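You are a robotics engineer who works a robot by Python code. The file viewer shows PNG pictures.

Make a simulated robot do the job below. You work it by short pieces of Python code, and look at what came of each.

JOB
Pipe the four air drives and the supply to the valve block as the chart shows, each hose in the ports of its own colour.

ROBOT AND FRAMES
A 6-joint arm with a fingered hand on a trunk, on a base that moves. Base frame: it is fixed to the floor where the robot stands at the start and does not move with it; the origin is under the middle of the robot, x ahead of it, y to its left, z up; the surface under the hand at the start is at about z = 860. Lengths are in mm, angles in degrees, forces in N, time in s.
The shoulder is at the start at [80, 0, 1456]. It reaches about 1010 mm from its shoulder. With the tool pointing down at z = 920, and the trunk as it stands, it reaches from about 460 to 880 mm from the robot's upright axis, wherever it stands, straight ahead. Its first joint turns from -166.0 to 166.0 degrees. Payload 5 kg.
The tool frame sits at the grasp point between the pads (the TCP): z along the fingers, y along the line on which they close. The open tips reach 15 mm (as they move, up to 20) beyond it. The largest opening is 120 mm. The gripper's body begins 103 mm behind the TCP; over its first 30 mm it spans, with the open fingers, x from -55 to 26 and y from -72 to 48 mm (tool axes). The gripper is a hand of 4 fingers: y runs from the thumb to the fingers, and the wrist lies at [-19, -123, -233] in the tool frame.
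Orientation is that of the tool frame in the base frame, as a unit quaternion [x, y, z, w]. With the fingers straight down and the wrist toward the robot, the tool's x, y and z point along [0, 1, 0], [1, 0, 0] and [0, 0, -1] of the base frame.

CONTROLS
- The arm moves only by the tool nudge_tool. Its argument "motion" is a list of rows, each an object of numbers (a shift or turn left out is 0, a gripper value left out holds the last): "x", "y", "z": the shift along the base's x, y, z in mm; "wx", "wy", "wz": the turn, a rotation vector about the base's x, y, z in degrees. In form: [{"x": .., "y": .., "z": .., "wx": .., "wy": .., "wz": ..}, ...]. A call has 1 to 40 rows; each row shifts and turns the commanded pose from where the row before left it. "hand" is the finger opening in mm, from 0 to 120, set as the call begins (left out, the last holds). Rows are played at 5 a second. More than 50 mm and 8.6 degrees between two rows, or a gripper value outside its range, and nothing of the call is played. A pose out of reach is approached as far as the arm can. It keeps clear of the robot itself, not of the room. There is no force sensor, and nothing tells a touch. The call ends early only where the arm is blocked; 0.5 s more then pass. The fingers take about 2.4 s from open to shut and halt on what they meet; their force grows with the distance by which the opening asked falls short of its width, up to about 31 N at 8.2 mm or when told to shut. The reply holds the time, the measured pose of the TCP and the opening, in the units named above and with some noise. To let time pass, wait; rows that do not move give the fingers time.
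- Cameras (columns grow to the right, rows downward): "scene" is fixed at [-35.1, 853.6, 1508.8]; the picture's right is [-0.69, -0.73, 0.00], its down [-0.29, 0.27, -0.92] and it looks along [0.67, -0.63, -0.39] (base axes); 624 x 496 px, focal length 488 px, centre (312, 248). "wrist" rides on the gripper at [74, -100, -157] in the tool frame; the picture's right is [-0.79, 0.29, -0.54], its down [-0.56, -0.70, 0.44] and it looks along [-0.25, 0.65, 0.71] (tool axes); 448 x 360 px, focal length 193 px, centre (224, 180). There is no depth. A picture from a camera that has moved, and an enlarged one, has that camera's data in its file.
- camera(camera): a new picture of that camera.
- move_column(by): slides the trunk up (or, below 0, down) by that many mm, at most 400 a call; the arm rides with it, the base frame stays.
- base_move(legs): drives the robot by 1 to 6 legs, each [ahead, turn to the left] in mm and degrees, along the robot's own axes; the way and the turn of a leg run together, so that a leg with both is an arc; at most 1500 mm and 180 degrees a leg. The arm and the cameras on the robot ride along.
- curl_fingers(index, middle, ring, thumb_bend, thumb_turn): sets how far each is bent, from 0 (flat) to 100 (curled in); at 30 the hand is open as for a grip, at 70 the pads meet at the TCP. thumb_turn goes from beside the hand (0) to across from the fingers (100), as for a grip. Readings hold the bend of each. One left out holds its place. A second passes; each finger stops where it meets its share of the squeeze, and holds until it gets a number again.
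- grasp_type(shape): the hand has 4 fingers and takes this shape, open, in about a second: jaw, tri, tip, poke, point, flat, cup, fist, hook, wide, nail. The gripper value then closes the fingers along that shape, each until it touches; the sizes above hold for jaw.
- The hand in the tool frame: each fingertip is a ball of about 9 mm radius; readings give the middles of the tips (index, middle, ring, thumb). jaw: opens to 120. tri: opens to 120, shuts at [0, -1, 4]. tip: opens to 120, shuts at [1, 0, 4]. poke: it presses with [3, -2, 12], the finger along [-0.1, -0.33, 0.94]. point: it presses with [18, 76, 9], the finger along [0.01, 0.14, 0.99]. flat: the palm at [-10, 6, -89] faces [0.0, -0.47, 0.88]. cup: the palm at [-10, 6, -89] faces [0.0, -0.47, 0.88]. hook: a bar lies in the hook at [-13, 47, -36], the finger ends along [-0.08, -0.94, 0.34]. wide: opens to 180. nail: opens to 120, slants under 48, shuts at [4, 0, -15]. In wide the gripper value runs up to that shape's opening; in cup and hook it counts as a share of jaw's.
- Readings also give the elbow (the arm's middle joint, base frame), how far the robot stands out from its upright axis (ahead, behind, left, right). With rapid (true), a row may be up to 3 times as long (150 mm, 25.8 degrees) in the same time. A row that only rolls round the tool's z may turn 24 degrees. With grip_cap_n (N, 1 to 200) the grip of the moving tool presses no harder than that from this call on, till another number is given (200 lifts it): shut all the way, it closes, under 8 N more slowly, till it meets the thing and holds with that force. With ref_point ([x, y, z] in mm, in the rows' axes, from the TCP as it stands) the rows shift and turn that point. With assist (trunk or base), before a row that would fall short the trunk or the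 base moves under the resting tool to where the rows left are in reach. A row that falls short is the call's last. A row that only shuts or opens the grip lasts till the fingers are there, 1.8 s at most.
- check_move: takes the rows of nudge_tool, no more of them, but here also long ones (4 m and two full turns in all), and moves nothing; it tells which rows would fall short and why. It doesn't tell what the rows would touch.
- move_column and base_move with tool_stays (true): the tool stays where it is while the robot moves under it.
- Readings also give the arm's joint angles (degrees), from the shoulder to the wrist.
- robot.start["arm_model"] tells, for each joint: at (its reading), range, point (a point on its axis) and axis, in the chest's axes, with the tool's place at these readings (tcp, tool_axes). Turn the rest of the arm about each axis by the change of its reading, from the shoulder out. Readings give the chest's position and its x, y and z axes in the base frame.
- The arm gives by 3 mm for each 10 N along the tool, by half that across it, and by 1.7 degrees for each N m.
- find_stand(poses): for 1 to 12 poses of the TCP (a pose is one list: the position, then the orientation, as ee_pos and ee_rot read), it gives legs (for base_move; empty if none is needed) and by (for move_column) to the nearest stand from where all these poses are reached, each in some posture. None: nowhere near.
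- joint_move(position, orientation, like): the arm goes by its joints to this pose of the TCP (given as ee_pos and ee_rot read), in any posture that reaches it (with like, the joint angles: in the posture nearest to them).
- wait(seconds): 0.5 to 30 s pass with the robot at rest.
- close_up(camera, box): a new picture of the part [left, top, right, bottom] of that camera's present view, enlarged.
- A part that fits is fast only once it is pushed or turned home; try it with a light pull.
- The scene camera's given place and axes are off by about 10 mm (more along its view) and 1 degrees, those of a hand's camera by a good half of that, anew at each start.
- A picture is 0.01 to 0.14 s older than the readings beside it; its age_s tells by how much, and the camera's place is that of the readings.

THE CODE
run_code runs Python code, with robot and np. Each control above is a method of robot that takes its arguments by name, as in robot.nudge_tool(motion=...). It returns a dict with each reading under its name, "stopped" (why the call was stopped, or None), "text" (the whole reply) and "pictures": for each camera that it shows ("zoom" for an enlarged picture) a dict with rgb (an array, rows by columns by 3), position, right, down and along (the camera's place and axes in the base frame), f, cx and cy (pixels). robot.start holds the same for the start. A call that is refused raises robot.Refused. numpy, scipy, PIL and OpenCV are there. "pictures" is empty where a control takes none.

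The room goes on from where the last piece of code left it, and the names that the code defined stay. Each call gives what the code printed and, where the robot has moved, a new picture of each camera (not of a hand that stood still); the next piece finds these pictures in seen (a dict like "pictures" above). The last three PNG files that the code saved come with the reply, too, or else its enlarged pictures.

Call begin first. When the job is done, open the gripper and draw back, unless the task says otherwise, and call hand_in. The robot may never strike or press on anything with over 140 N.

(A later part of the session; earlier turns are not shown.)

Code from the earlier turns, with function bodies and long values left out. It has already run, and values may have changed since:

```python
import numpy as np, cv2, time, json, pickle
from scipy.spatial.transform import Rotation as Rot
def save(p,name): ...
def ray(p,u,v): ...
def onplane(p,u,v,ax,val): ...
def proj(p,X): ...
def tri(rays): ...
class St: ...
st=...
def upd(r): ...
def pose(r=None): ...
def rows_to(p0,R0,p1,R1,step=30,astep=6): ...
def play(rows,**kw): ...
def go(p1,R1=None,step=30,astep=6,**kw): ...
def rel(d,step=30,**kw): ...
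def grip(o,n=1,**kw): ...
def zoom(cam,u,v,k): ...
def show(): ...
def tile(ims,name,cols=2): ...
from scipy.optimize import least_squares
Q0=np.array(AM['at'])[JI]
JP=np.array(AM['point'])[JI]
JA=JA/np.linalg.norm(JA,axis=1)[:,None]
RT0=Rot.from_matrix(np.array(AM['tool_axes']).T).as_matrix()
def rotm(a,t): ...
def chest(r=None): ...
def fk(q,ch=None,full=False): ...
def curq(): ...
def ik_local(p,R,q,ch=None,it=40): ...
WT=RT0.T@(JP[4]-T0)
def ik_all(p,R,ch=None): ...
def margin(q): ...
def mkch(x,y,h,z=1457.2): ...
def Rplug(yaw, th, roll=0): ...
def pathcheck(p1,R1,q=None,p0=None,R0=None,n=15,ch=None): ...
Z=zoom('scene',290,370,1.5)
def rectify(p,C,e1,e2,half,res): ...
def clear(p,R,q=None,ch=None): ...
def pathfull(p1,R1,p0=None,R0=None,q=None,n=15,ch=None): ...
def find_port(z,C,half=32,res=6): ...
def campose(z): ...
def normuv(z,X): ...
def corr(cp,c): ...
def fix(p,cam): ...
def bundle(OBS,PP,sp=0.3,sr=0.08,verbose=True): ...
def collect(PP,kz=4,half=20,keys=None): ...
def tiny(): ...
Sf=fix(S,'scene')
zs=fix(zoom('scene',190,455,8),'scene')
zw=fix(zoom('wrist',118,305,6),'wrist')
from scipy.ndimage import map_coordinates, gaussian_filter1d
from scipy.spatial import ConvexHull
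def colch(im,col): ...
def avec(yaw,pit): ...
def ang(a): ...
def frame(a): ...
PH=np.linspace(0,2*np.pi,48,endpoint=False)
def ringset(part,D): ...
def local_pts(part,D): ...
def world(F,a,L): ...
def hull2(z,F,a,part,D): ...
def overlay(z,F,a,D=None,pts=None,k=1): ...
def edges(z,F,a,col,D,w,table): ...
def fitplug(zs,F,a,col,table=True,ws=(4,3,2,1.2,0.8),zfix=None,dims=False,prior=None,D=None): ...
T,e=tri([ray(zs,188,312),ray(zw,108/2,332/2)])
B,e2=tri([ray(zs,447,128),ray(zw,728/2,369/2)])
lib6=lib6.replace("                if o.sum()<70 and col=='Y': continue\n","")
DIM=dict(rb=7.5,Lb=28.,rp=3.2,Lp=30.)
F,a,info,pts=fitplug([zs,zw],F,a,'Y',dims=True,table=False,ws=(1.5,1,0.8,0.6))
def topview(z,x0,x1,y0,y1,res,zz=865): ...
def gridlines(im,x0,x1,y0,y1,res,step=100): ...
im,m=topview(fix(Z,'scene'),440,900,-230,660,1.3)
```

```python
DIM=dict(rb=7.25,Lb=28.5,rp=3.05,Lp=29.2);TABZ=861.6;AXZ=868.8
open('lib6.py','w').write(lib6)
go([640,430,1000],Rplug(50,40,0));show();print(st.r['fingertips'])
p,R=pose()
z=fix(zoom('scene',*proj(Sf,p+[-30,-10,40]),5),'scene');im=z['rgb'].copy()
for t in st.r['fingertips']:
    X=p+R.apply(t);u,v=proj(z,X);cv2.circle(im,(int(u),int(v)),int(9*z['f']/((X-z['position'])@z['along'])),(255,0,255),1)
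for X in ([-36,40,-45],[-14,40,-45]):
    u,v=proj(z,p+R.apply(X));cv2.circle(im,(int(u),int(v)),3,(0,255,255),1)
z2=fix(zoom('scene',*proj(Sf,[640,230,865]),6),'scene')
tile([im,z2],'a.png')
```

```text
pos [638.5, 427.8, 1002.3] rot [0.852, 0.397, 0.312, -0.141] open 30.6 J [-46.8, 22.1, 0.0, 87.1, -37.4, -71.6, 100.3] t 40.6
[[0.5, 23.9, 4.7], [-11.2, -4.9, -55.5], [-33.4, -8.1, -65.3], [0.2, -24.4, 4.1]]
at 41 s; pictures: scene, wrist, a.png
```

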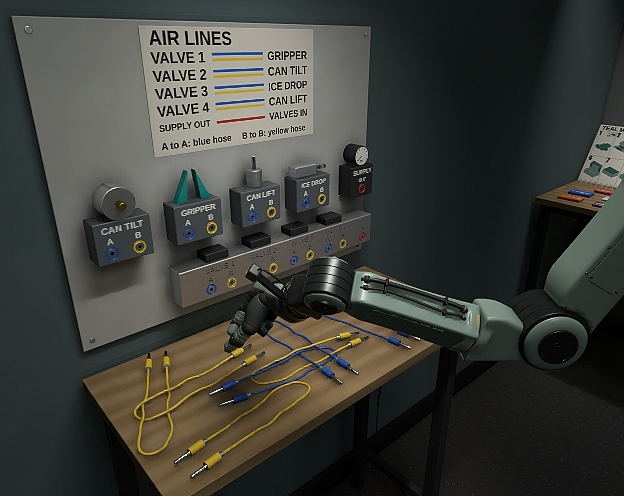

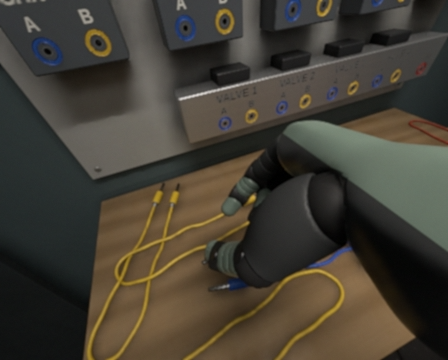

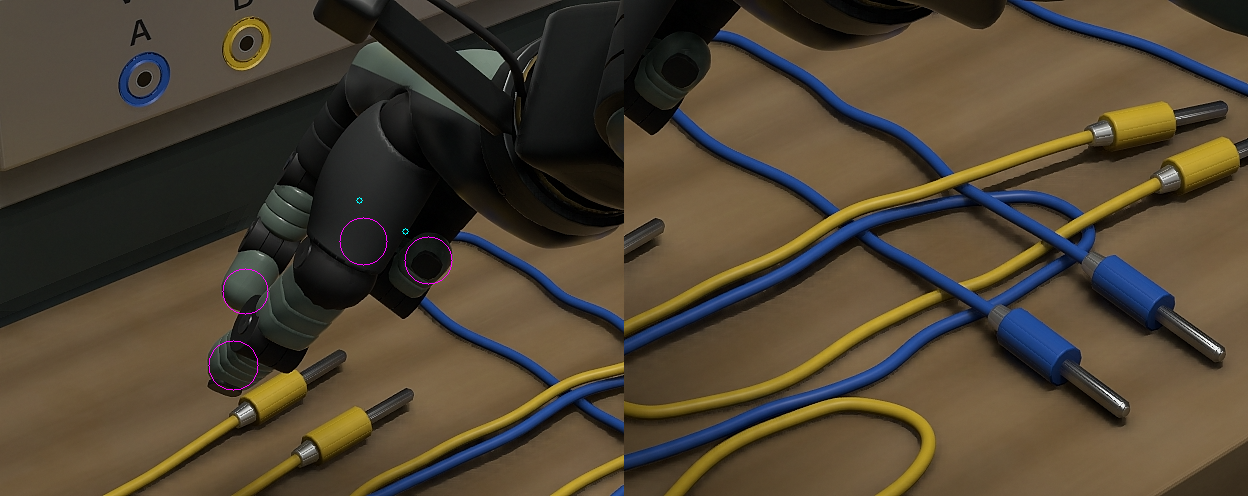

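```python
lib7=r'''
def locate(k,F=None,yaw=None,wrist=False,ws=(5,3,2,1.2,0.8),free=False):
    F0,y0=PLUG[k]; F=np.array(F0 if F is None else F,float); yaw=y0 if yaw is None else yaw
    zs=[fix(zoom('scene',*proj(Sf,F),6),'scene')]
    if wrist:
        Wf=fix(robot.camera(camera='wrist')['pictures']['wrist'],'wrist');d=(F-Wf['position'])@Wf['along']
        zs.append(fix(zoom('wrist',*proj(Wf,F),min(6,max(2,d/55))),'wrist'))
        if wrist=='only': zs=zs[1:]
    F,a,info,pts=fitplug(zs,F,avec(yaw,0),k[0],table=False,ws=ws,zfix=None if free else AXZ)
    PLUG[k]=(F,ang(a)[0]);print(k,F,np.round(ang(a),1),info)
    return F,a,[crop(overlay(z,F,a,None,p),z,F) for z,p in zip(zs,pts)]
def crop(im,z,F,h=130):
    u,v=proj(z,F);u=int(min(max(u,h),im.shape[1]-h));v=int(min(max(v,h),im.shape[0]-h));return im[v-h:v+h,u-h:u+h]
def ikneg(p,R,ch=None):
    c,Rc=ch or chest();p=np.array(p,float)
    w=Rc.T@(p+R.apply(WT)-c);q1=-np.degrees(np.arctan2(w[1],w[0]))
    r=np.hypot(w[0],w[1])-JP[1][0];h=w[2]-JP[1][2];d=np.hypot(r,h)
    u=(JP[2]-JP[1])[[0,2]];f=(JP[4]-JP[2])[[0,2]];l1,l2=np.linalg.norm(u),np.linalg.norm(f)
    if d>l1+l2-3 or d<150: return None
    a1=np.arctan2(h,r)-np.arccos((l1*l1+d*d-l2*l2)/(2*l1*d));bend=np.pi-np.arccos((l1*l1+l2*l2-d*d)/(2*l1*l2))
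    q2=Q0[1]+np.degrees(a1-np.arctan2(u[1],u[0]));q4=Q0[2]+np.degrees(bend-(np.arctan2(f[1],f[0])-np.arctan2(u[1],u[0])))
    _,Rt,pts,axs=fk([q1,q2,q4,0,-90,0],(c,Rc),True)
    hx=R.apply(RT0.T@JA[5]);fa=axs[3];h0=axs[5]
    q6=-np.degrees(np.arccos(np.clip(hx@fa,-1,1)));q5=np.degrees(np.arctan2(np.cross(h0,hx)@fa,h0@hx))
    _,Rt,pts,axs=fk([q1,q2,q4,q5,q6,0],(c,Rc),True)
    q7=np.degrees((R*Rot.from_matrix(Rt).inv()).as_rotvec()@axs[5])
    q,ok=ik_local(p,R,[q1,q2,q4,q5,q6,q7],(c,Rc))
    return (q+180)%360-180 if ok else None
def mg(p,R,ch=None):
    q=ikneg(p,R,ch);return -99 if q is None else margin(q)
def scanz(poses,bx,by,hd=0,zs=range(1300,1563,15)):
    sc=[(min(mg(p,R,mkch(bx,by,hd,z)) for p,R in poses),z) for z in zs];m,z=max(sc);return int(m),z
'''
exec(lib7);open('lib7.py','w').write(lib7)
tv=dict(Y1a=(127,417,96),Y1b=(134,474,97),Y2a=(211,37,-25),Y2b=(255,58,-24),Y3a=(438,177,-83),Y3b=(442,235,-85),Y4a=(723,336,-113),Y4b=(727,380,-99),B1a=(299,286,87),B1b=(291,343,77),B2a=(541,446,177),B2b=(602,446,178),B3a=(977,250,-122),B3b=(946,287,-127),B4a=(797,470,-172),B4b=(856,464,-173),R1a=(1041,470,177),R1b=(1099,474,176))
PLUG={k:(np.array([900-v/1.3,660-u/1.3,AXZ]),y) for k,(u,v,y) in tv.items()}
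go([640,430,1130],Rplug(70,30,0))
ims=[]
for k in PLUG: ims+=locate(k)[2]
tile([cv2.resize(i,(200,200),interpolation=cv2.INTER_AREA) for i in ims],'a.png',6)
for k in ['R1a','R1b','B4a','B4b','B2a','B2b','B3a','B3b','Y4a','Y4b','Y3a','Y2a']:
    F,y=PLUG[k];C=F-14*avec(y,0)
    print(k,[(b,scanz([(C,Rplug(y,35)),(C+[0,0,40],Rplug(y,35))],*b)) for b in [(0,0),(0,-150),(0,200),(0,400),(100,500)]])
```

```text
Y1a [573.9 567.7 868.8] [100.    0.2] {'n': [49], 'N': [67], 'med': [0.24]}
Y1b [531.5 561.9 868.8] [96.9  0.3] {'n': [85], 'N': [86], 'med': [0.08]}
Y2a [874.5 493.9 868.8] [-27.4   0.3] {'n': [22], 'N': [26], 'med': [0.06]}
Y2b [858.5 462.2 868.8] [-25.1   0.5] {'n': [18], 'N': [21], 'med': [0.15]}
Y3a [757.2 330.1 868.8] [-82.5  -0.4] {'n': [79], 'N': [80], 'med': [0.05]}
Y3b [714.1 326.4 868.8] [-85.5  -0.4] {'n': [82], 'N': [84], 'med': [0.05]}
Y4a [636.3 109.2 868.8] [-114.   -0.] {'n': [72], 'N': [73], 'med': [0.07]}
Y4b [601.7  97.6 868.8] [-101.4    0.6] {'n': [40], 'N': [42], 'med': [0.12]}
B1a [674.3 435.8 868.8] [90.4  0.2] {'n': [32], 'N': [42], 'med': [0.18]}
B1b [631.5 438.2 868.8] [77.2  0.1] {'n': [64], 'N': [64], 'med': [0.06]}
B2a [553.4 248.  868.8] [175.7  -0.3] {'n': [54], 'N': [55], 'med': [0.07]}
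B2b [551.5 202.  868.8] [175.3  -0.3] {'n': [54], 'N': [55], 'med': [0.03]}
B3a [701.2 -82.7 868.8] [-119.4   -0.1] {'n': [60], 'N': [60], 'med': [0.06]}
B3b [674.9 -59.7 868.8] [-123.   -0.] {'n': [57], 'N': [59], 'med': [0.09]}
B4a [533.3  51.7 868.8] [-173.6    0.2] {'n': [53], 'N': [57], 'med': [0.05]}
B4b [538.6   8.1 868.8] [-174.     0.2] {'n': [49], 'N': [52], 'med': [0.05]}
R1a [ 534.6 -134.4  868.8] [174.6  -0.4] {'n': [79], 'N': [79], 'med': [0.1]}
R1b [ 532.8 -171.7  868.8] [-178.4    0. ] {'n': [19], 'N': [19], 'med': [0.06]}
R1a [((0, 0), (-11, 1390)), ((0, -150), (0, 1465)), ((0, 200), (-99, 1555)), ((0, 400), (-99, 1555)), ((100, 500), (-99, 1555))]
R1b [((0, 0), (-18, 1345)), ((0, -150), (-7, 1435)), ((0, 200), (-99, 1555)), ((0, 400), (-99, 1555)), ((100, 500), (-99, 1555))]
B4a [((0, 0), (-5, 1435)), ((0, -150), (3, 1435)), ((0, 200), (-17, 1360)), ((0, 400), (-99, 1555)), ((100, 500), (-99, 1555))]
B4b [((0, 0), (-8, 1420)), ((0, -150), (0, 1435)), ((0, 200), (-20, 1315)), ((0, 400), (-99, 1555)), ((100, 500), (-99, 1555))]
B2a [((0, 0), (11, 1435)), ((0, -150), (18, 1360)), ((0, 200), (-1, 1435)), ((0, 400), (-13, 1345)), ((100, 500), (-16, 1405))]
B2b [((0, 0), (9, 1450)), ((0, -150), (16, 1390)), ((0, 200), (-2, 1435)), ((0, 400), (-99, 1555)), ((100, 500), (-19, 1360))]
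B3a [((0, 0), (-99, 1555)), ((0, -150), (-99, 1555)), ((0, 200), (-99, 1555)), ((0, 400), (-99, 1555)), ((100, 500), (-99, 1555))]
B3b [((0, 0), (-99, 1555)), ((0, -150), (-99, 1555)), ((0, 200), (-99, 1555)), ((0, 400), (-99, 1555)), ((100, 500), (-99, 1555))]
Y4a [((0, 0), (-99, 1555)), ((0, -150), (-99, 1555)), ((0, 200), (-99, 1555)), ((0, 400), (-99, 1555)), ((100, 500), (-12, 1315))]
Y4b [((0, 0), (-99, 1555)), ((0, -150), (-99, 1555)), ((0, 200), (-19, 1360)), ((0, 400), (-10, 1330)), ((100, 500), (-3, 1420))]
Y3a [((0, 0), (-99, 1555)), ((0, -150), (-99, 1555)), ((0, 200), (-99, 1555)), ((0, 400), (-99, 1555)), ((100, 500), (-7, 1360))]
Y2a [((0, 0), (-99, 1555)), ((0, -150), (-99, 1555)), ((0, 200), (-99, 1555)), ((0, 400), (-99, 1555)), ((100, 500), (20, 1420))]
at 42 s; pictures: scene, wrist, a.png
```

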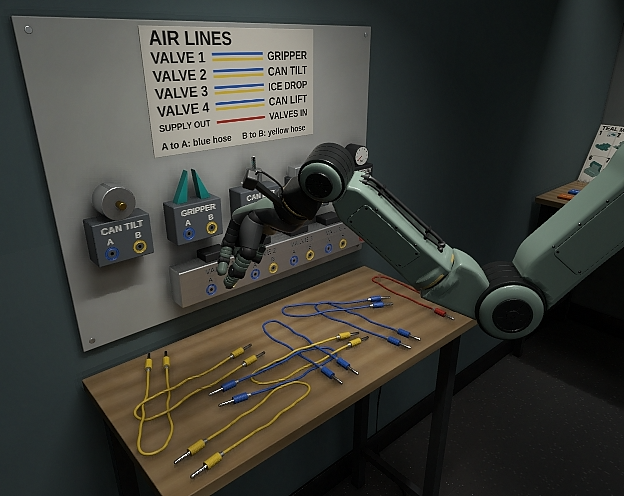

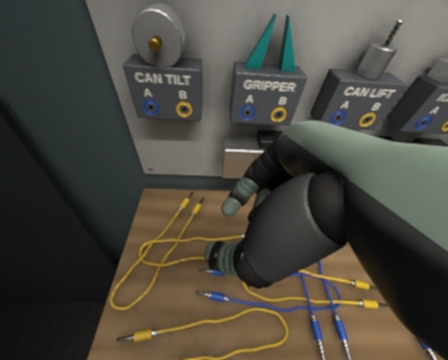

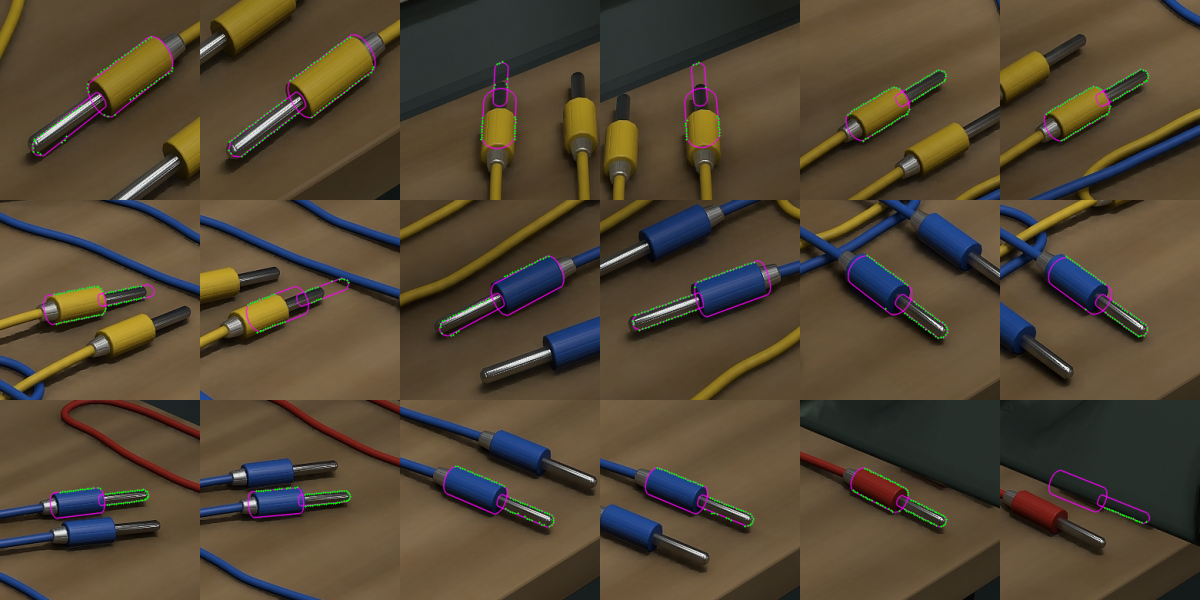

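```python
lib6=lib6.replace("for o in ('pf' if part=='b' else 'b')): continue","for o in (excl if part=='b' else 'b')): continue")
lib6=lib6.replace("    out=[];hh,ww=z['rgb'].shape[:2]\n    for part in 'bp':","    out=[];hh,ww=z['rgb'].shape[:2];sa=(z['position']-F)@a;excl='p' if sa>0 else ('f' if sa<-D['Lb'] else '')\n    for part in 'bp':")
lib6=lib6.replace("v[max(j-m,0)]<0.55","v[max(j-m,0)]<{'Y':0.55,'B':0.15,'R':0.45}[col]")
lib6+=r'''
from scipy.optimize import minimize
def softmask(z,col):
    c=cv2.GaussianBlur(colch(z['rgb'],col),(0,0),1.0);t={'Y':0.62,'B':0.18,'R':0.45}[col]
    return np.clip((c-t)/0.12,-1,1)
def regscore(z,M,F,a):
    uv,h=hull2(z,F,a,'b',DIM);P=uv[h];x0,y0=np.floor(P.min(0)-2).astype(int);x1,y1=np.ceil(P.max(0)+2).astype(int)
    x0=max(x0,0);y0=max(y0,0);sub=M[y0:max(y1,0),x0:max(x1,0)]
    if sub.size==0: return 0
    m=np.zeros(sub.shape,np.uint8);cv2.fillConvexPoly(m,np.round((P-[x0,y0]-0.5)*16).astype(np.int32),255,cv2.LINE_AA,4)
    sa=(z['position']-F)@a
    if sa>0 or sa<-DIM['Lb']:
        uv,h=hull2(z,F,a,'p' if sa>0 else 'f',DIM);cv2.fillConvexPoly(m,np.round((uv[h]-[x0,y0]-0.5)*16).astype(np.int32),0,cv2.LINE_AA,4)
    return float((m*sub).sum()/255/cv2.contourArea(P.astype(np.float32)))
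def regfit(zs,F,yaw,col,rng=12):
    Ms=[softmask(z,col) for z in zs];C=F-avec(yaw,0)*14.25
    def f(x):
        a=avec(x[2],0);return -sum(regscore(z,M,np.array([x[0],x[1],AXZ])+a*14.25,a) for z,M in zip(zs,Ms))/len(zs)
    g=np.arange(-rng,rng+1,4);x=min([np.array([C[0]+i,C[1]+j,yaw]) for i in g for j in g],key=f)
    for s in (1,0.4):
        x=minimize(f,x,method='Nelder-Mead',options=dict(initial_simplex=np.vstack([x,x+np.diag([3,3,15])*s]),xatol=0.1,fatol=1e-4)).x
    a=avec(x[2],0);return np.array([x[0],x[1],AXZ])+a*14.25,a,-f(x)
'''
exec(lib6);open('lib6.py','w').write(lib6)
lib7=lib7.replace("ws=(5,3,2,1.2,0.8),free=False","ws=(1.2,0.8,0.6),free=False,rng=12").replace("    F,a,info,pts=fitplug(zs,F,avec(yaw,0),k[0],table=False,ws=ws,zfix=None if free else AXZ)","    F,a,sc=regfit(zs,F,yaw,k[0],rng)\n    F,a,info,pts=fitplug(zs,F,a,k[0],table=False,ws=ws,zfix=None if free else AXZ);info['reg']=round(sc,2)")
exec(lib7);open('lib7.py','w').write(lib7)
for o in (26,22,18,14,10):
    grip(o);r=upd(robot.wait(seconds=0.6));print(o,r['opening'],r['fingertips'][0],r['fingertips'][3])
grip(24)
print(pathfull([600,-100,1050],Rplug(30,10,0)));go([600,-100,1050],Rplug(30,10,0));show()
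ims=[]
for k in PLUG: ims+=locate(k)[2]
tile([cv2.resize(i,(200,200),interpolation=cv2.INTER_AREA) for i in ims],'a.png',6)
```

```text
26 25.0 [1.1, 22.3, 4.2] [0.2, -22.4, 3.0]
22 23.2 [2.0, 20.0, 5.0] [-0.2, -21.0, 2.2]
18 19.4 [1.0, 17.7, 5.0] [0.0, -19.1, 2.9]
14 11.9 [1.9, 15.2, 5.3] [-0.3, -17.1, 3.6]
10 8.7 [2.1, 13.8, 4.9] [0.0, -15.1, 3.6]
{'m': 9.9, 'j': 3.9, 'cz': 174, 'cx': 151, 'q': array([   3.2,   13.7,  120. ,  -26. , -102.8,   47.2])}
pos [602.2, -97.2, 1048.4] rot [0.962, 0.258, 0.084, -0.021] open 22.2 J [3.0, 14.0, 0.0, 119.3, -26.1, -102.4, 47.5] t 54.1
Y1a [574.9 568.  868.8] [96.6 -0.1] {'n': [108], 'N': [108], 'med': [0.09], 'reg': 0.82}
Y1b [531.3 563.1 868.8] [96.5 -0.2] {'n': [108], 'N': [108], 'med': [0.08], 'reg': 0.84}
Y2a [860.7 501.  868.8] [-27.3  -1.3] {'n': [65], 'N': [65], 'med': [0.08], 'reg': 0.68}
Y2b [842.9 469.5 868.8] [-25.5  -1.4] {'n': [61], 'N': [61], 'med': [0.09], 'reg': 0.68}
Y3a [757.3 330.  868.8] [-82.3  -0.7] {'n': [85], 'N': [85], 'med': [0.05], 'reg': 0.8}
Y3b [714.1 326.4 868.8] [-85.4  -0.6] {'n': [88], 'N': [88], 'med': [0.07], 'reg': 0.79}
Y4a [636.3 109.  868.8] [-113.6   -0.2] {'n': [61], 'N': [63], 'med': [0.07], 'reg': 0.74}
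Y4b [604.2 109.5 868.8] [-99.2   0.1] {'n': [48], 'N': [49], 'med': [0.14], 'reg': 0.77}
B1a [675.6 436.2 868.8] [85.3 -1.4] {'n': [91], 'N': [91], 'med': [0.06], 'reg': 0.77}
B1b [632.  440.2 868.8] [77.6  0.3] {'n': [85], 'N': [86], 'med': [0.06], 'reg': 0.76}
B2a [555.1 247.9 868.8] [176.2  -1. ] {'n': [74], 'N': [75], 'med': [0.08], 'reg': 0.79}
B2b [554.  201.8 868.8] [176.6  -1.8] {'n': [71], 'N': [71], 'med': [0.04], 'reg': 0.79}
B3a [701.3 -82.8 868.8] [-119.5   -0.1] {'n': [90], 'N': [90], 'med': [0.08], 'reg': 0.81}
B3b [674.7 -60.5 868.8] [-119.7   -2. ] {'n': [95], 'N': [95], 'med': [0.12], 'reg': 0.84}
B4a [533.3  51.8 868.8] [-173.6    0.1] {'n': [80], 'N': [80], 'med': [0.06], 'reg': 0.78}
B4b [538.7   8.1 868.8] [-174.1    0. ] {'n': [89], 'N': [89], 'med': [0.07], 'reg': 0.8}
R1a [ 534.5 -134.3  868.8] [174.3   0.1] {'n': [90], 'N': [90], 'med': [0.05], 'reg': 0.82}
R1b [ 530.5 -178.   868.8] [174.3   0.2] {'n': [92], 'N': [92], 'med': [0.06], 'reg': 0.82}
at 54 s; pictures: scene, wrist, a.png
```

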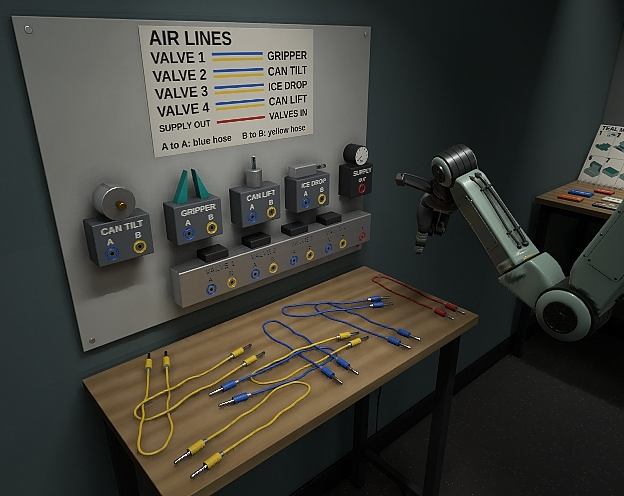

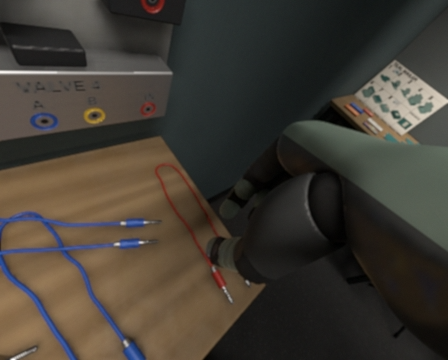

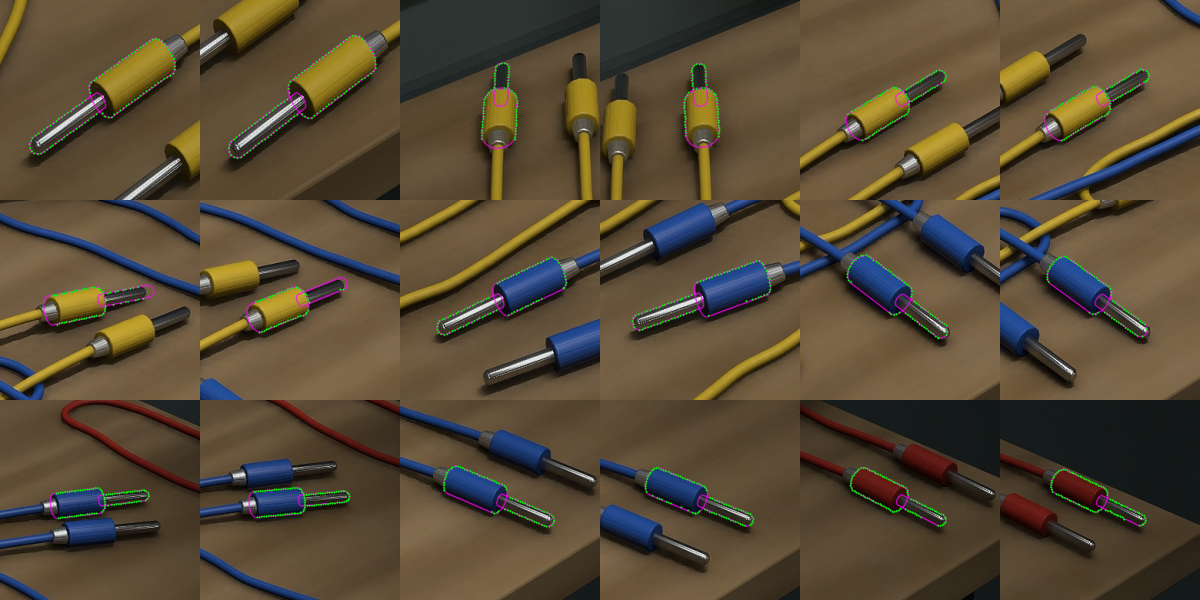

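```python
lib8=r'''
PC=np.array([0.8,-0.8,4.2]);_l=np.array([1.8,32.5,1.7]);_l/=np.linalg.norm(_l);_w=np.cross(_l,[0,1,0]);RC=Rot.from_rotvec(_w/np.linalg.norm(_w)*np.arcsin(np.linalg.norm(_w)))
def Rp(yaw,th,roll=0): return Rplug(yaw,th,roll)*RC
def tcp(C,R): return np.array(C,float)-R.apply(PC)
def pinch():
    p,R=pose();return p+R.apply(PC)
def ypr():
    M=(pose()[1]*RC.inv()).as_matrix();y=M[:,1];yaw=np.degrees(np.arctan2(y[0],-y[1]));roll=np.degrees(np.arcsin(-y[2]))
    M2=(Rot.from_euler('z',yaw,degrees=True)*Rot.from_euler('x',roll,degrees=True)).inv().as_matrix()@M
    return np.array([yaw,np.degrees(np.arctan2(M2[0,2],M2[0,0])),roll])
def wait(s=0.5): return upd(robot.wait(seconds=s))
def plan(wps,step=25,astep=5,start=None):
    # wps: list of (pinch point, yaw, th[, roll]); yaw goes the way that keeps the joints in range
    C0,e0=start if start else (pinch(),ypr());out=[]
    for w in wps:
        C1=np.array(w[0],float);e1=np.array([w[1],w[2],w[3] if len(w)>3 else 0.],float)
        e0[0]=(e0[0]+YLO*-1)%360+YLO;e1[0]=(e1[0]-YLO)%360+YLO
        n=int(max(1,np.ceil(np.linalg.norm(C1-C0)/step),np.ceil(np.linalg.norm(e1-e0)/astep)))
        for s in np.linspace(0,1,n+1)[1:]:
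            R=Rp(*(e0+(e1-e0)*s));out.append((tcp(C0+(C1-C0)*s,R),R))
        C0,e0=C1,e1
    return out
YLO=-90
def checkpath(path,ch=None,q=None):
    q=curq() if q is None else q;m=1e9;j=0;cz=cx=1e9
    for p,R in path:
        q2,ok=ik_local(p,R,q,ch)
        if not ok: return dict(m=-99,j=99,cz=0,cx=0,at=p)
        j=max(j,np.abs(q2-q).max());q=q2
        if margin(q)<m: m=margin(q);qm=q
        a,b=clear(p,R,q,ch);cz=min(cz,a);cx=min(cx,b)
    return dict(m=round(m,1),j=round(float(j),1),cz=round(cz),cx=round(cx),q=qm)
class Stop(Exception): pass
def run(path,mm=2,**kw):
    d=checkpath(path)
    if d['m']<mm or d['j']>25 or d['cz']<-4 or d['cx']<-8: raise Stop('path not ok '+str(d))
    p0,R0=pose();rows=[]
    for p,R in path: rows+=rows_to(p0,R0,p,R,45,8);p0,R0=p,R
    r=play(rows,**kw)
    if r['stopped'] or 'out of reach' in r['text']: raise Stop(r['text'])
    return r
def move(wps,step=25,astep=5,fine=False,**kw):
    path=plan(wps,step,astep);run(path,**kw);wait()
    if fine: trim(*path[-1])
def trim(p,R,tol=0.7):
    p0,R0=pose()
    if np.linalg.norm(p-p0)>tol or np.degrees((R*R0.inv()).magnitude())>0.4: go(p,R);wait()
def err(C): print('pinch',pinch(),'err',pinch()-C,'ypr',ypr(),'chest z',st.r['chest position'][2],'J',curq())
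def look(C=None,ks=6,kw=3):
    C=pinch() if C is None else np.array(C,float)
    Wf=fix(robot.camera(camera='wrist')['pictures']['wrist'],'wrist')
    return fix(zoom('scene',*proj(Sf,C),ks),'scene'),fix(zoom('wrist',*proj(Wf,C),kw),'wrist')
def big(im,k=1.377): return cv2.resize(im['rgb'] if isinstance(im,dict) else im,None,fx=k,fy=k,interpolation=cv2.INTER_CUBIC)
def tips(): r=st.r;print('open',r['opening'],'idx',r['fingertips'][0],'thumb',r['fingertips'][3])
'''
exec(lib8);open('lib8.py','w').write(lib8)
F,y=PLUG['R1a'];C=F-14*avec(y,0)
for th in (-10,0,10,20):
    print(th,[int(mg(tcp(C+[0,0,30],Rp(y,th)),Rp(y,th),mkch(0,0,0,z))) for z in (1400,1457,1500,1540,1560)],[int(mg(tcp(C+[0,0,30],Rp(y-180,th)),Rp(y-180,th),mkch(0,0,0,z))) for z in (1400,1457,1500,1540,1560)])
print(ypr(),checkpath(plan([(C+[0,0,100],100,10),(C+[0,0,40],y,0)])))
tiny()
```

```text
-10 [0, 6, 11, 17, 19] [-4, 1, 6, 12, 14]
0 [-3, 2, 8, 13, 16] [0, 6, 12, 17, 19]
10 [-7, 0, 5, 12, 16] [6, 13, 18, 23, 26]
20 [-9, -1, 6, 17, -99] [14, 21, 26, 31, 34]
[33.6 10.   2.2] {'m': 1.2, 'j': 5.7, 'cz': 36, 'cx': 204, 'q': array([  30.1,   23.8,   79.4,   40.9, -113.8,  -97.7])}
at 54 s; pictures: t.png
```

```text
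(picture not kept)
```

```python
def trunk(z,stay=False):
    d=z-st.r['chest position'][2]
    if abs(d)>3: r=upd(robot.move_column(by=float(d),tool_stays=stay));wait();return r
trunk(1535,True);show()
print(checkpath(plan([(C+[0,0,90],100,10),(C+[0,0,25],y,12)])))
move([(C+[0,0,90],100,10),(C+[0,0,25],y,12)]);err(C+[0,0,25]);wait(1);err(C+[0,0,25])
trim(tcp(C+[0,0,25],Rp(y,12)),Rp(y,12));err(C+[0,0,25])
zs,zw=look(C+[0,0,10]);tile([overlay(zs,F,avec(y,0)),overlay(zw,F,avec(y,0),k=1.377)],'a.png')
```

```text
pos [602.8, -99.0, 1049.0] rot [0.962, 0.258, 0.084, -0.021] open 22.2 J [3.0, 8.1, 0.0, 112.0, -25.6, -90.5, 53.3] t 56.5
{'m': 12.8, 'j': 6.9, 'cz': 21, 'cx': 174, 'q': array([  28.2,   33.8,   45.3,   33.9, -102.2, -104.5])}
pinch [ 549.4 -134.   893.3] err [ 0.9  1.7 -0.5] ypr [174.4  12.   -0.1] chest z 1535.5 J [  28.1   33.7   45.6   34.  -102.3 -104.3]
pinch [ 549.3 -134.1  893.3] err [ 0.8  1.6 -0.5] ypr [174.2  11.9  -0.1] chest z 1535.5 J [  28.1   33.7   45.6   34.  -102.3 -104.3]
pinch [ 547.5 -134.2  894.3] err [-1.   1.5  0.5] ypr [174.2  11.9  -0.1] chest z 1535.5 J [  28.2   33.7   45.6   34.  -102.4 -104.4]
at 65 s; pictures: scene, wrist, a.png
```

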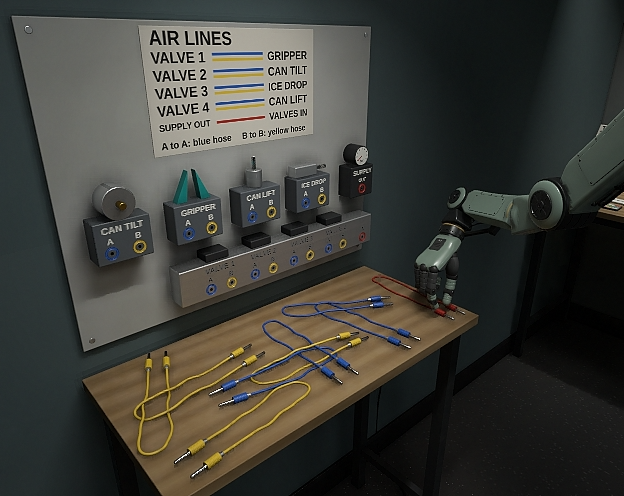

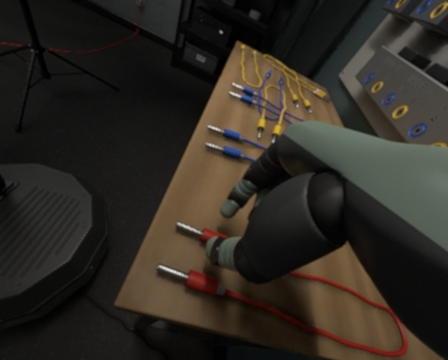

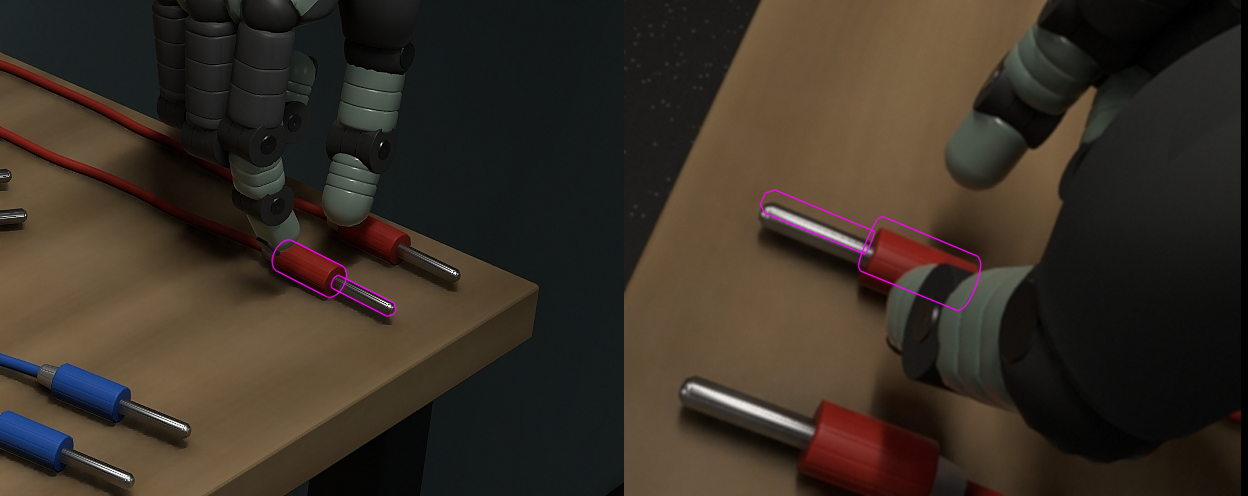

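```python
def drawtips(im,z,k=1):
    p,R=pose()
    for t in (st.r['fingertips'][0],st.r['fingertips'][3]):
        X=p+R.apply(t);u,v=proj(z,X)*k;cv2.circle(im,(int(u*16-8),int(v*16-8)),int(16*k*9*z['f']/((X-z['position'])@z['along'])),(0,255,255),1,cv2.LINE_AA,4)
    return im
F2,a2,info,pts=fitplug([zs,zw],F+[0,0,-3],avec(y,0),'R',table=False,ws=(2.5,1.5,1,0.6));print(F2,ang(a2),info)
Fb,yb=PLUG['R1b'];F3,a3,info,pts3=fitplug([zs,zw],Fb+[0,0,-3],avec(yb,0),'R',table=False,ws=(2.5,1.5,1,0.6));print(F3,ang(a3),info)
tile([drawtips(overlay(zs,F2,a2,None,pts[0]),zs),drawtips(overlay(zw,F2,a2,None,pts[1],k=1.377),zw,1.377)],'a.png')
print(fk(curq())[0],pose()[0])
Wf=fix(robot.camera(camera='wrist')['pictures']['wrist'],'wrist')
for uv in [(19,130),(76,92),(35,52)]: print('tripod',onplane(Wf,*uv,2,0 if uv!=(35,52) else 300))
for uv in [(107,222),(100,262),(50,165),(60,300)]: print('base',onplane(Wf,*uv,2,230))
```

```text
[ 535.9 -136.7  867.2] (np.float64(175.04769766392897), np.float64(-0.6173475619800425)) {'n': [75, 61], 'N': [76, 69], 'med': [0.11, 0.21]}
[ 531.  -179.9  867.5] (np.float64(172.3512262428398), np.float64(1.2107549172765764)) {'n': [73, 40], 'N': [76, 44], 'med': [0.1, 0.12]}
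[ 550.2 -135.   898.5] [ 549.2 -133.8  898.3]
tripod [-456.7  556.2    0. ]
tripod [-453.6 1056.7    0. ]
tripod [-514.2  883.8  300. ]
base [275.6  99.1 230. ]
base [325.8 -45.  230. ]
base [-43.  265.6 230. ]
base [ 276.4 -171.7  230. ]
at 65 s; pictures: a.png
```

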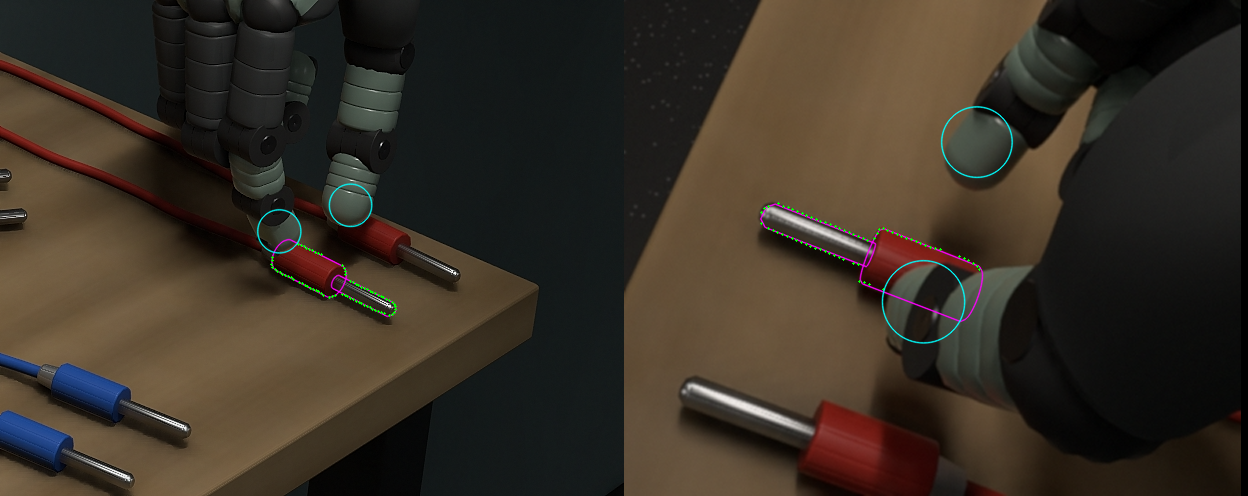

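```python
TABZ=860.;AXZ=867.6
PLUG['R1a']=(F2,175.0);F,y=PLUG['R1a'];C=F-14*avec(y,0);C[2]=869.5
move([(C+[0,0,12],y,12)],fine=True);err(C+[0,0,12])
rel([0,0,C[2]-pinch()[2]],step=4);wait();err(C)
r=grip(0,3,grip_cap_n=25);wait();tips();err(C)
zs,zw=look();ims=[drawtips(overlay(zs,F,avec(y,0)),zs),drawtips(overlay(zw,F,avec(y,0),k=1.377),zw,1.377)]
rel([0,0,30],step=6);wait();tips();err(C)
zs,zw=look();ims+=[zs,big(zw)]
tile(ims,'a.png')
```

```text
pinch [ 550.8 -136.   881.1] err [ 0.9  1.9 -0.4] ypr [175.3  11.9  -0.1] chest z 1534.9 J [  28.1   35.9   39.3   33.2  -99.5 -107.4]
pinch [ 550.1 -138.8  872. ] err [ 0.3 -0.9  2.5] ypr [175.3  11.8   0. ] chest z 1534.7 J [  28.2   37.    35.6   32.8  -97.3 -109. ]
open 7.4 idx [2.3, 11.7, 4.6] thumb [0.1, -13.5, 3.1]
pinch [ 549.1 -138.9  872.8] err [-0.7 -1.   3.3] ypr [175.3  11.8  -0.1] chest z 1534.7 J [  28.3   37.1   35.4   32.9  -97.3 -109. ]
open 7.3 idx [1.8, 11.7, 4.4] thumb [0.3, -15.3, 3.8]
pinch [ 548.8 -137.6  900.8] err [-1.1  0.3 31.3] ypr [175.3  11.9  -0.1] chest z 1535.0 J [  28.2   34.1   46.1   33.7 -103.7 -104.7]
at 73 s; pictures: scene, wrist, a.png
```

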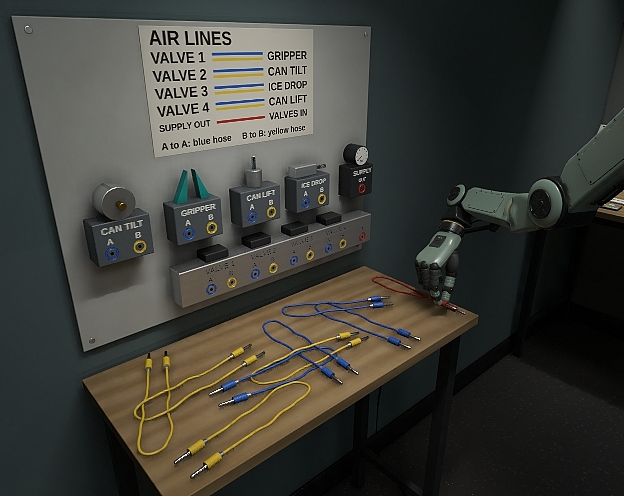

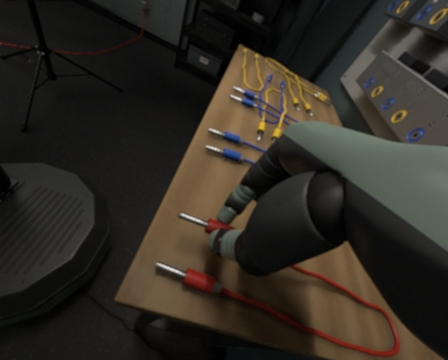

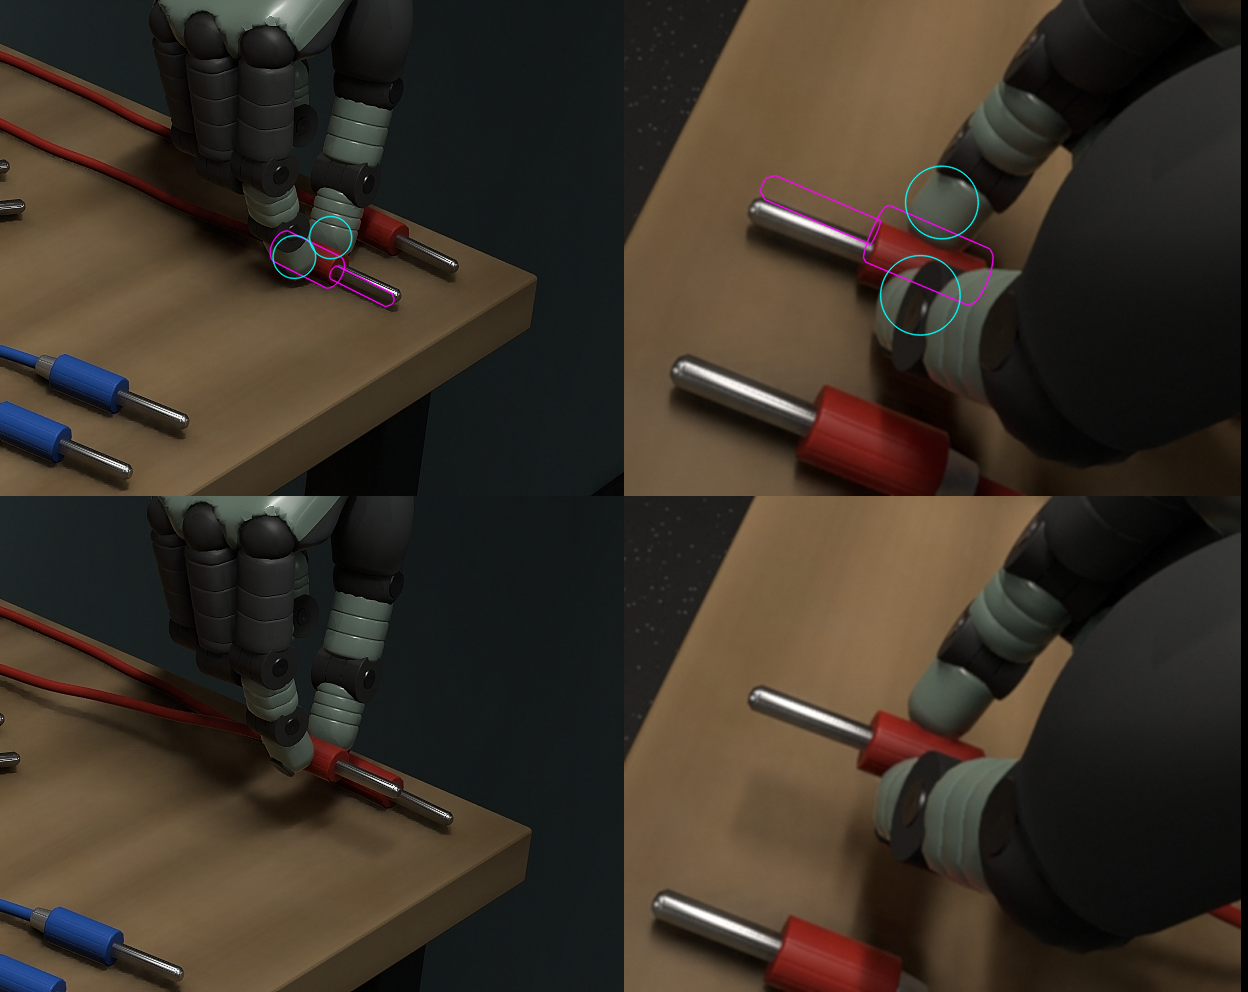

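```python
lib9=r'''
def regfit3(zs,F,a,col,rng=6):
    Ms=[softmask(z,col) for z in zs]
    for z,M in zip(zs,Ms):
        im=z['rgb'].astype(float);fing=(im[...,1]>im[...,0]*1.03)&(im[...,1]>im[...,2]*1.02)|((im.max(2)-im.min(2)<8)&(im.max(2)<70))
        M[fing&(M<0)]=-0.05
    C=F-a*14.25;x0=np.r_[C,ang(a)]
    def f(x):
        aa=avec(*x[3:]);return -sum(regscore(z,M,x[:3]+aa*14.25,aa) for z,M in zip(zs,Ms))/len(zs)+1e-4*np.sum((x-x0)**2*[1,1,1,1,1])
    x=x0
    for s in (1,0.4): x=minimize(f,x,method='Nelder-Mead',options=dict(initial_simplex=np.vstack([x,x+np.diag([3,3,3,6,6])*s]),xatol=0.1,fatol=1e-4)).x
    aa=avec(*x[3:]);return x[:3]+aa*14.25,aa
def inhand(col,Ft,at,ws=(3,2,1.2,0.8,0.6),name='a.png',zz=None,reg=False,cams=(0,1)):
    p,R=pose();F=p+R.apply(Ft);a=R.apply(at)
    zs=zz or look(F+a*8,6,3.5)
    use=[zs[i] for i in cams]
    if reg: F,a=regfit3(use,F,a,col)
    F,a,info,pts=fitplug(use,F,a,col,table=False,ws=ws)
    pts={i:q for i,q in zip(cams,pts)}
    Ft=R.inv().apply(F-p);at=R.inv().apply(a)
    g=(PC-Ft)@at
    print('F',F,'dir',np.round(ang(a),1),'| tool F',Ft,'th %.1f side %.1f'%(np.degrees(np.arctan2(at[2],at[0])),np.degrees(np.arcsin(at[1]))),'grip s %.1f off'%g,Ft+g*at-PC,info)
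    ims=[crop(overlay(zs[0],F,a,None,pts.get(0)),zs[0],F+a*8,180),overlay(zs[1],F,a,None,pts.get(1))]
    if name: tile(ims,name)
    st.zs=zs;st.ims=ims
    return Ft,at
'''
exec(lib9);open('lib9.py','w').write(lib9)
R=Rp(y,12);at=R.inv().apply(avec(y,0));Ft=PC+at*14+R.inv().apply([0,0,-4])
Ft,at=inhand('R',Ft,at)
```

```text
F [ 534.7 -138.6  895. ] dir [177.3  -0.1] | tool F [13.1 -4.1 12.6] th 11.9 side -5.8 grip s -14.0 off [-1.4 -1.9  5.5] {'n': [53, 75], 'N': [55, 76], 'med': [0.17, 0.05]}
at 73 s; pictures: a.png
```

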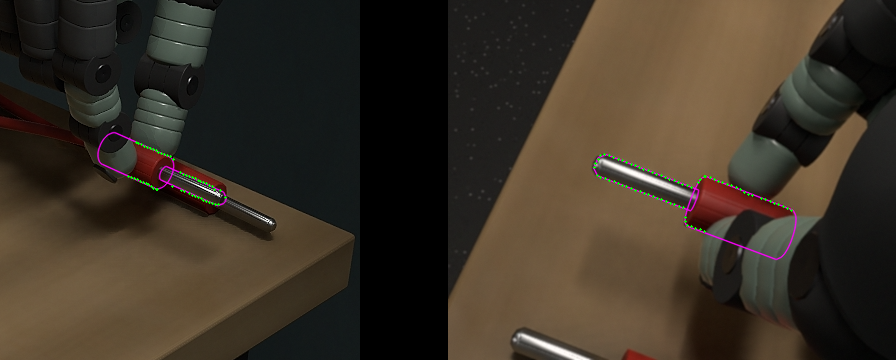

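```python
lib9+=r'''
def lay(k,C,yaw,th,via=None,zz=873.3,up=30):
    C=np.array([C[0],C[1],zz]);e=ypr()
    h=pinch()[2]
    move((via or [])+[(C+[0,0,max(15,h-zz)],yaw,th),(C+[0,0,8],yaw,th)],step=15,astep=5)
    rel([0,0,C[2]-pinch()[2]],step=4);wait()
    grip(24,2);rel([0,0,up],step=10);wait()
    PLUG[k]=(np.array([C[0],C[1],AXZ])+14*avec(yaw,0),yaw)
'''
exec(lib9);open('lib9.py','w').write(lib9)
lay('R1a',[590,-100],75,12)
move([([590,-130,930],75,35)]);err(C)
F,a,ims=locate('R1a',wrist=True,free=True);tile(ims,'a.png')
```

```text
pinch [ 592.4 -131.3  930.8] err [42.6  6.6 61.3] ypr [75.  35.2 -0.1] chest z 1535.0 J [ 34.3   5.1  87.7  42.1 -64.1 -12.3]
R1a [519.4 -35.4 867.6] [120.1   0. ] {'n': [0, 0], 'N': [0, 0], 'med': [None, None], 'reg': -0.45}
at 85 s; pictures: scene, wrist, a.png
```

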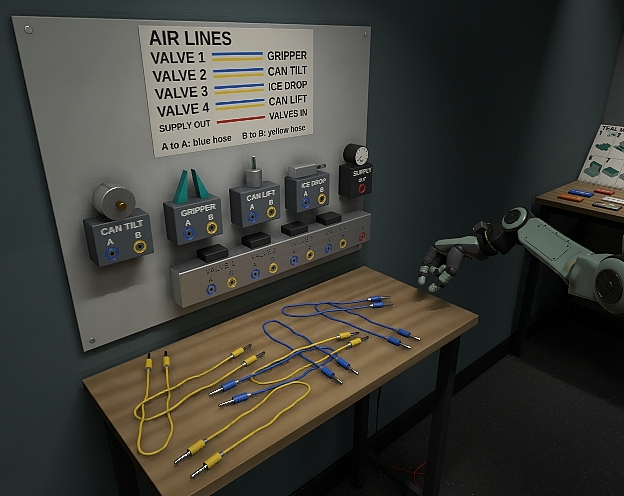

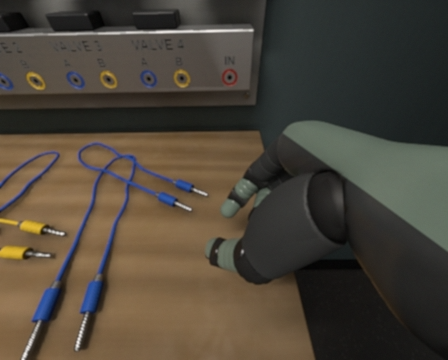

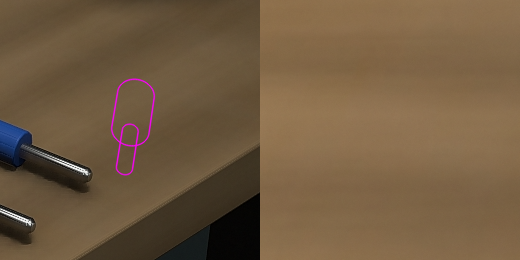

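```python
z=fix(zoom('scene',410,455,5),'scene')
im=np.clip(z['rgb'].astype(float)*3,0,255).astype(np.uint8)
print(pathfull([600,-330,960],Rplug(30,10,0)))
move([([600,-200,980],50,20),([600,-330,980],30,10)])
Wf=fix(robot.camera(camera='wrist')['pictures']['wrist'],'wrist')
for uv in [(390,465),(420,467),(415,478)]: print(onplane(Sf,*uv,2,3))
tile([im,big(np.clip(Wf['rgb'].astype(float)*2.5,0,255).astype(np.uint8))],'a.png')
```

```text
{'m': 49.4, 'j': 3.6, 'cz': 62, 'cx': 195, 'q': array([ 32. ,  14.4,  88.1, -10.1, -65.6,  32.5])}
[ 805.4 -339.7    3. ]
[ 720.9 -416.2    3. ]
[ 703.3 -360.     3. ]
at 89 s; pictures: scene, wrist, a.png
```

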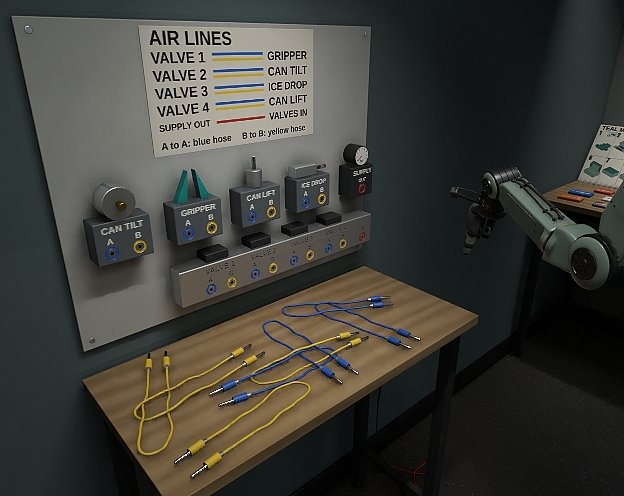

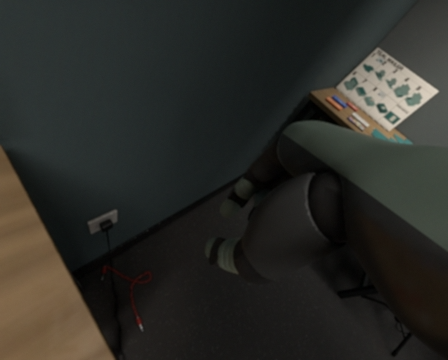

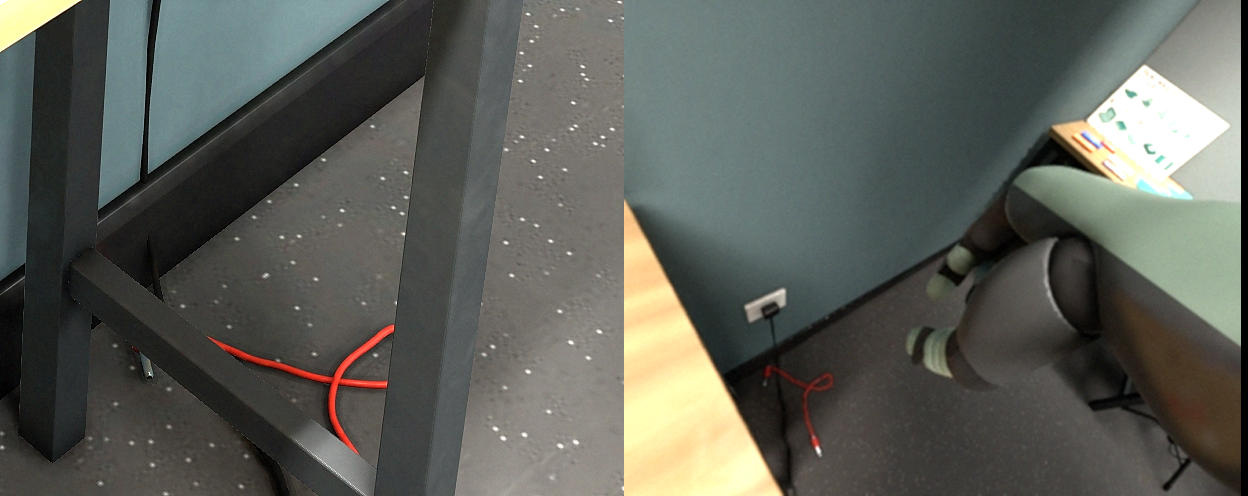

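```python
def bright(p,g=0.55): return (255*(np.asarray(p['rgb'] if isinstance(p,dict) else p)/255.)**g).astype(np.uint8)
zf=fix(zoom('wrist',125,300,4),'wrist')
FV=[Wf]
def swing(deg):
    p,R=pose();n=int(np.ceil(abs(deg)/3));path=[]
    c=chest()[0]*[1,1,0]
    for s in np.linspace(0,deg,n+1)[1:]:
        Z_=Rot.from_euler('z',s,degrees=True);path.append((c+Z_.apply(p-c),Z_*R))
    run(path);wait()
move([([500,-280,1050],10,15)])
FV.append(fix(robot.camera(camera='wrist')['pictures']['wrist'],'wrist'))
swing(-35);FV.append(fix(robot.camera(camera='wrist')['pictures']['wrist'],'wrist'))
swing(-35);FV.append(fix(robot.camera(camera='wrist')['pictures']['wrist'],'wrist'))
tile([big(bright(zf))]+[big(bright(f)) for f in FV[1:]],'a.png')
show()
```

```text
pos [-93.4, -561.8, 1053.8] rot [0.842, -0.523, 0.1, 0.085] open 23.4 J [101.8, 12.0, 0.0, 105.8, -22.0, -81.9, 52.9] t 98.0
at 98 s; pictures: scene, wrist, a.png
```

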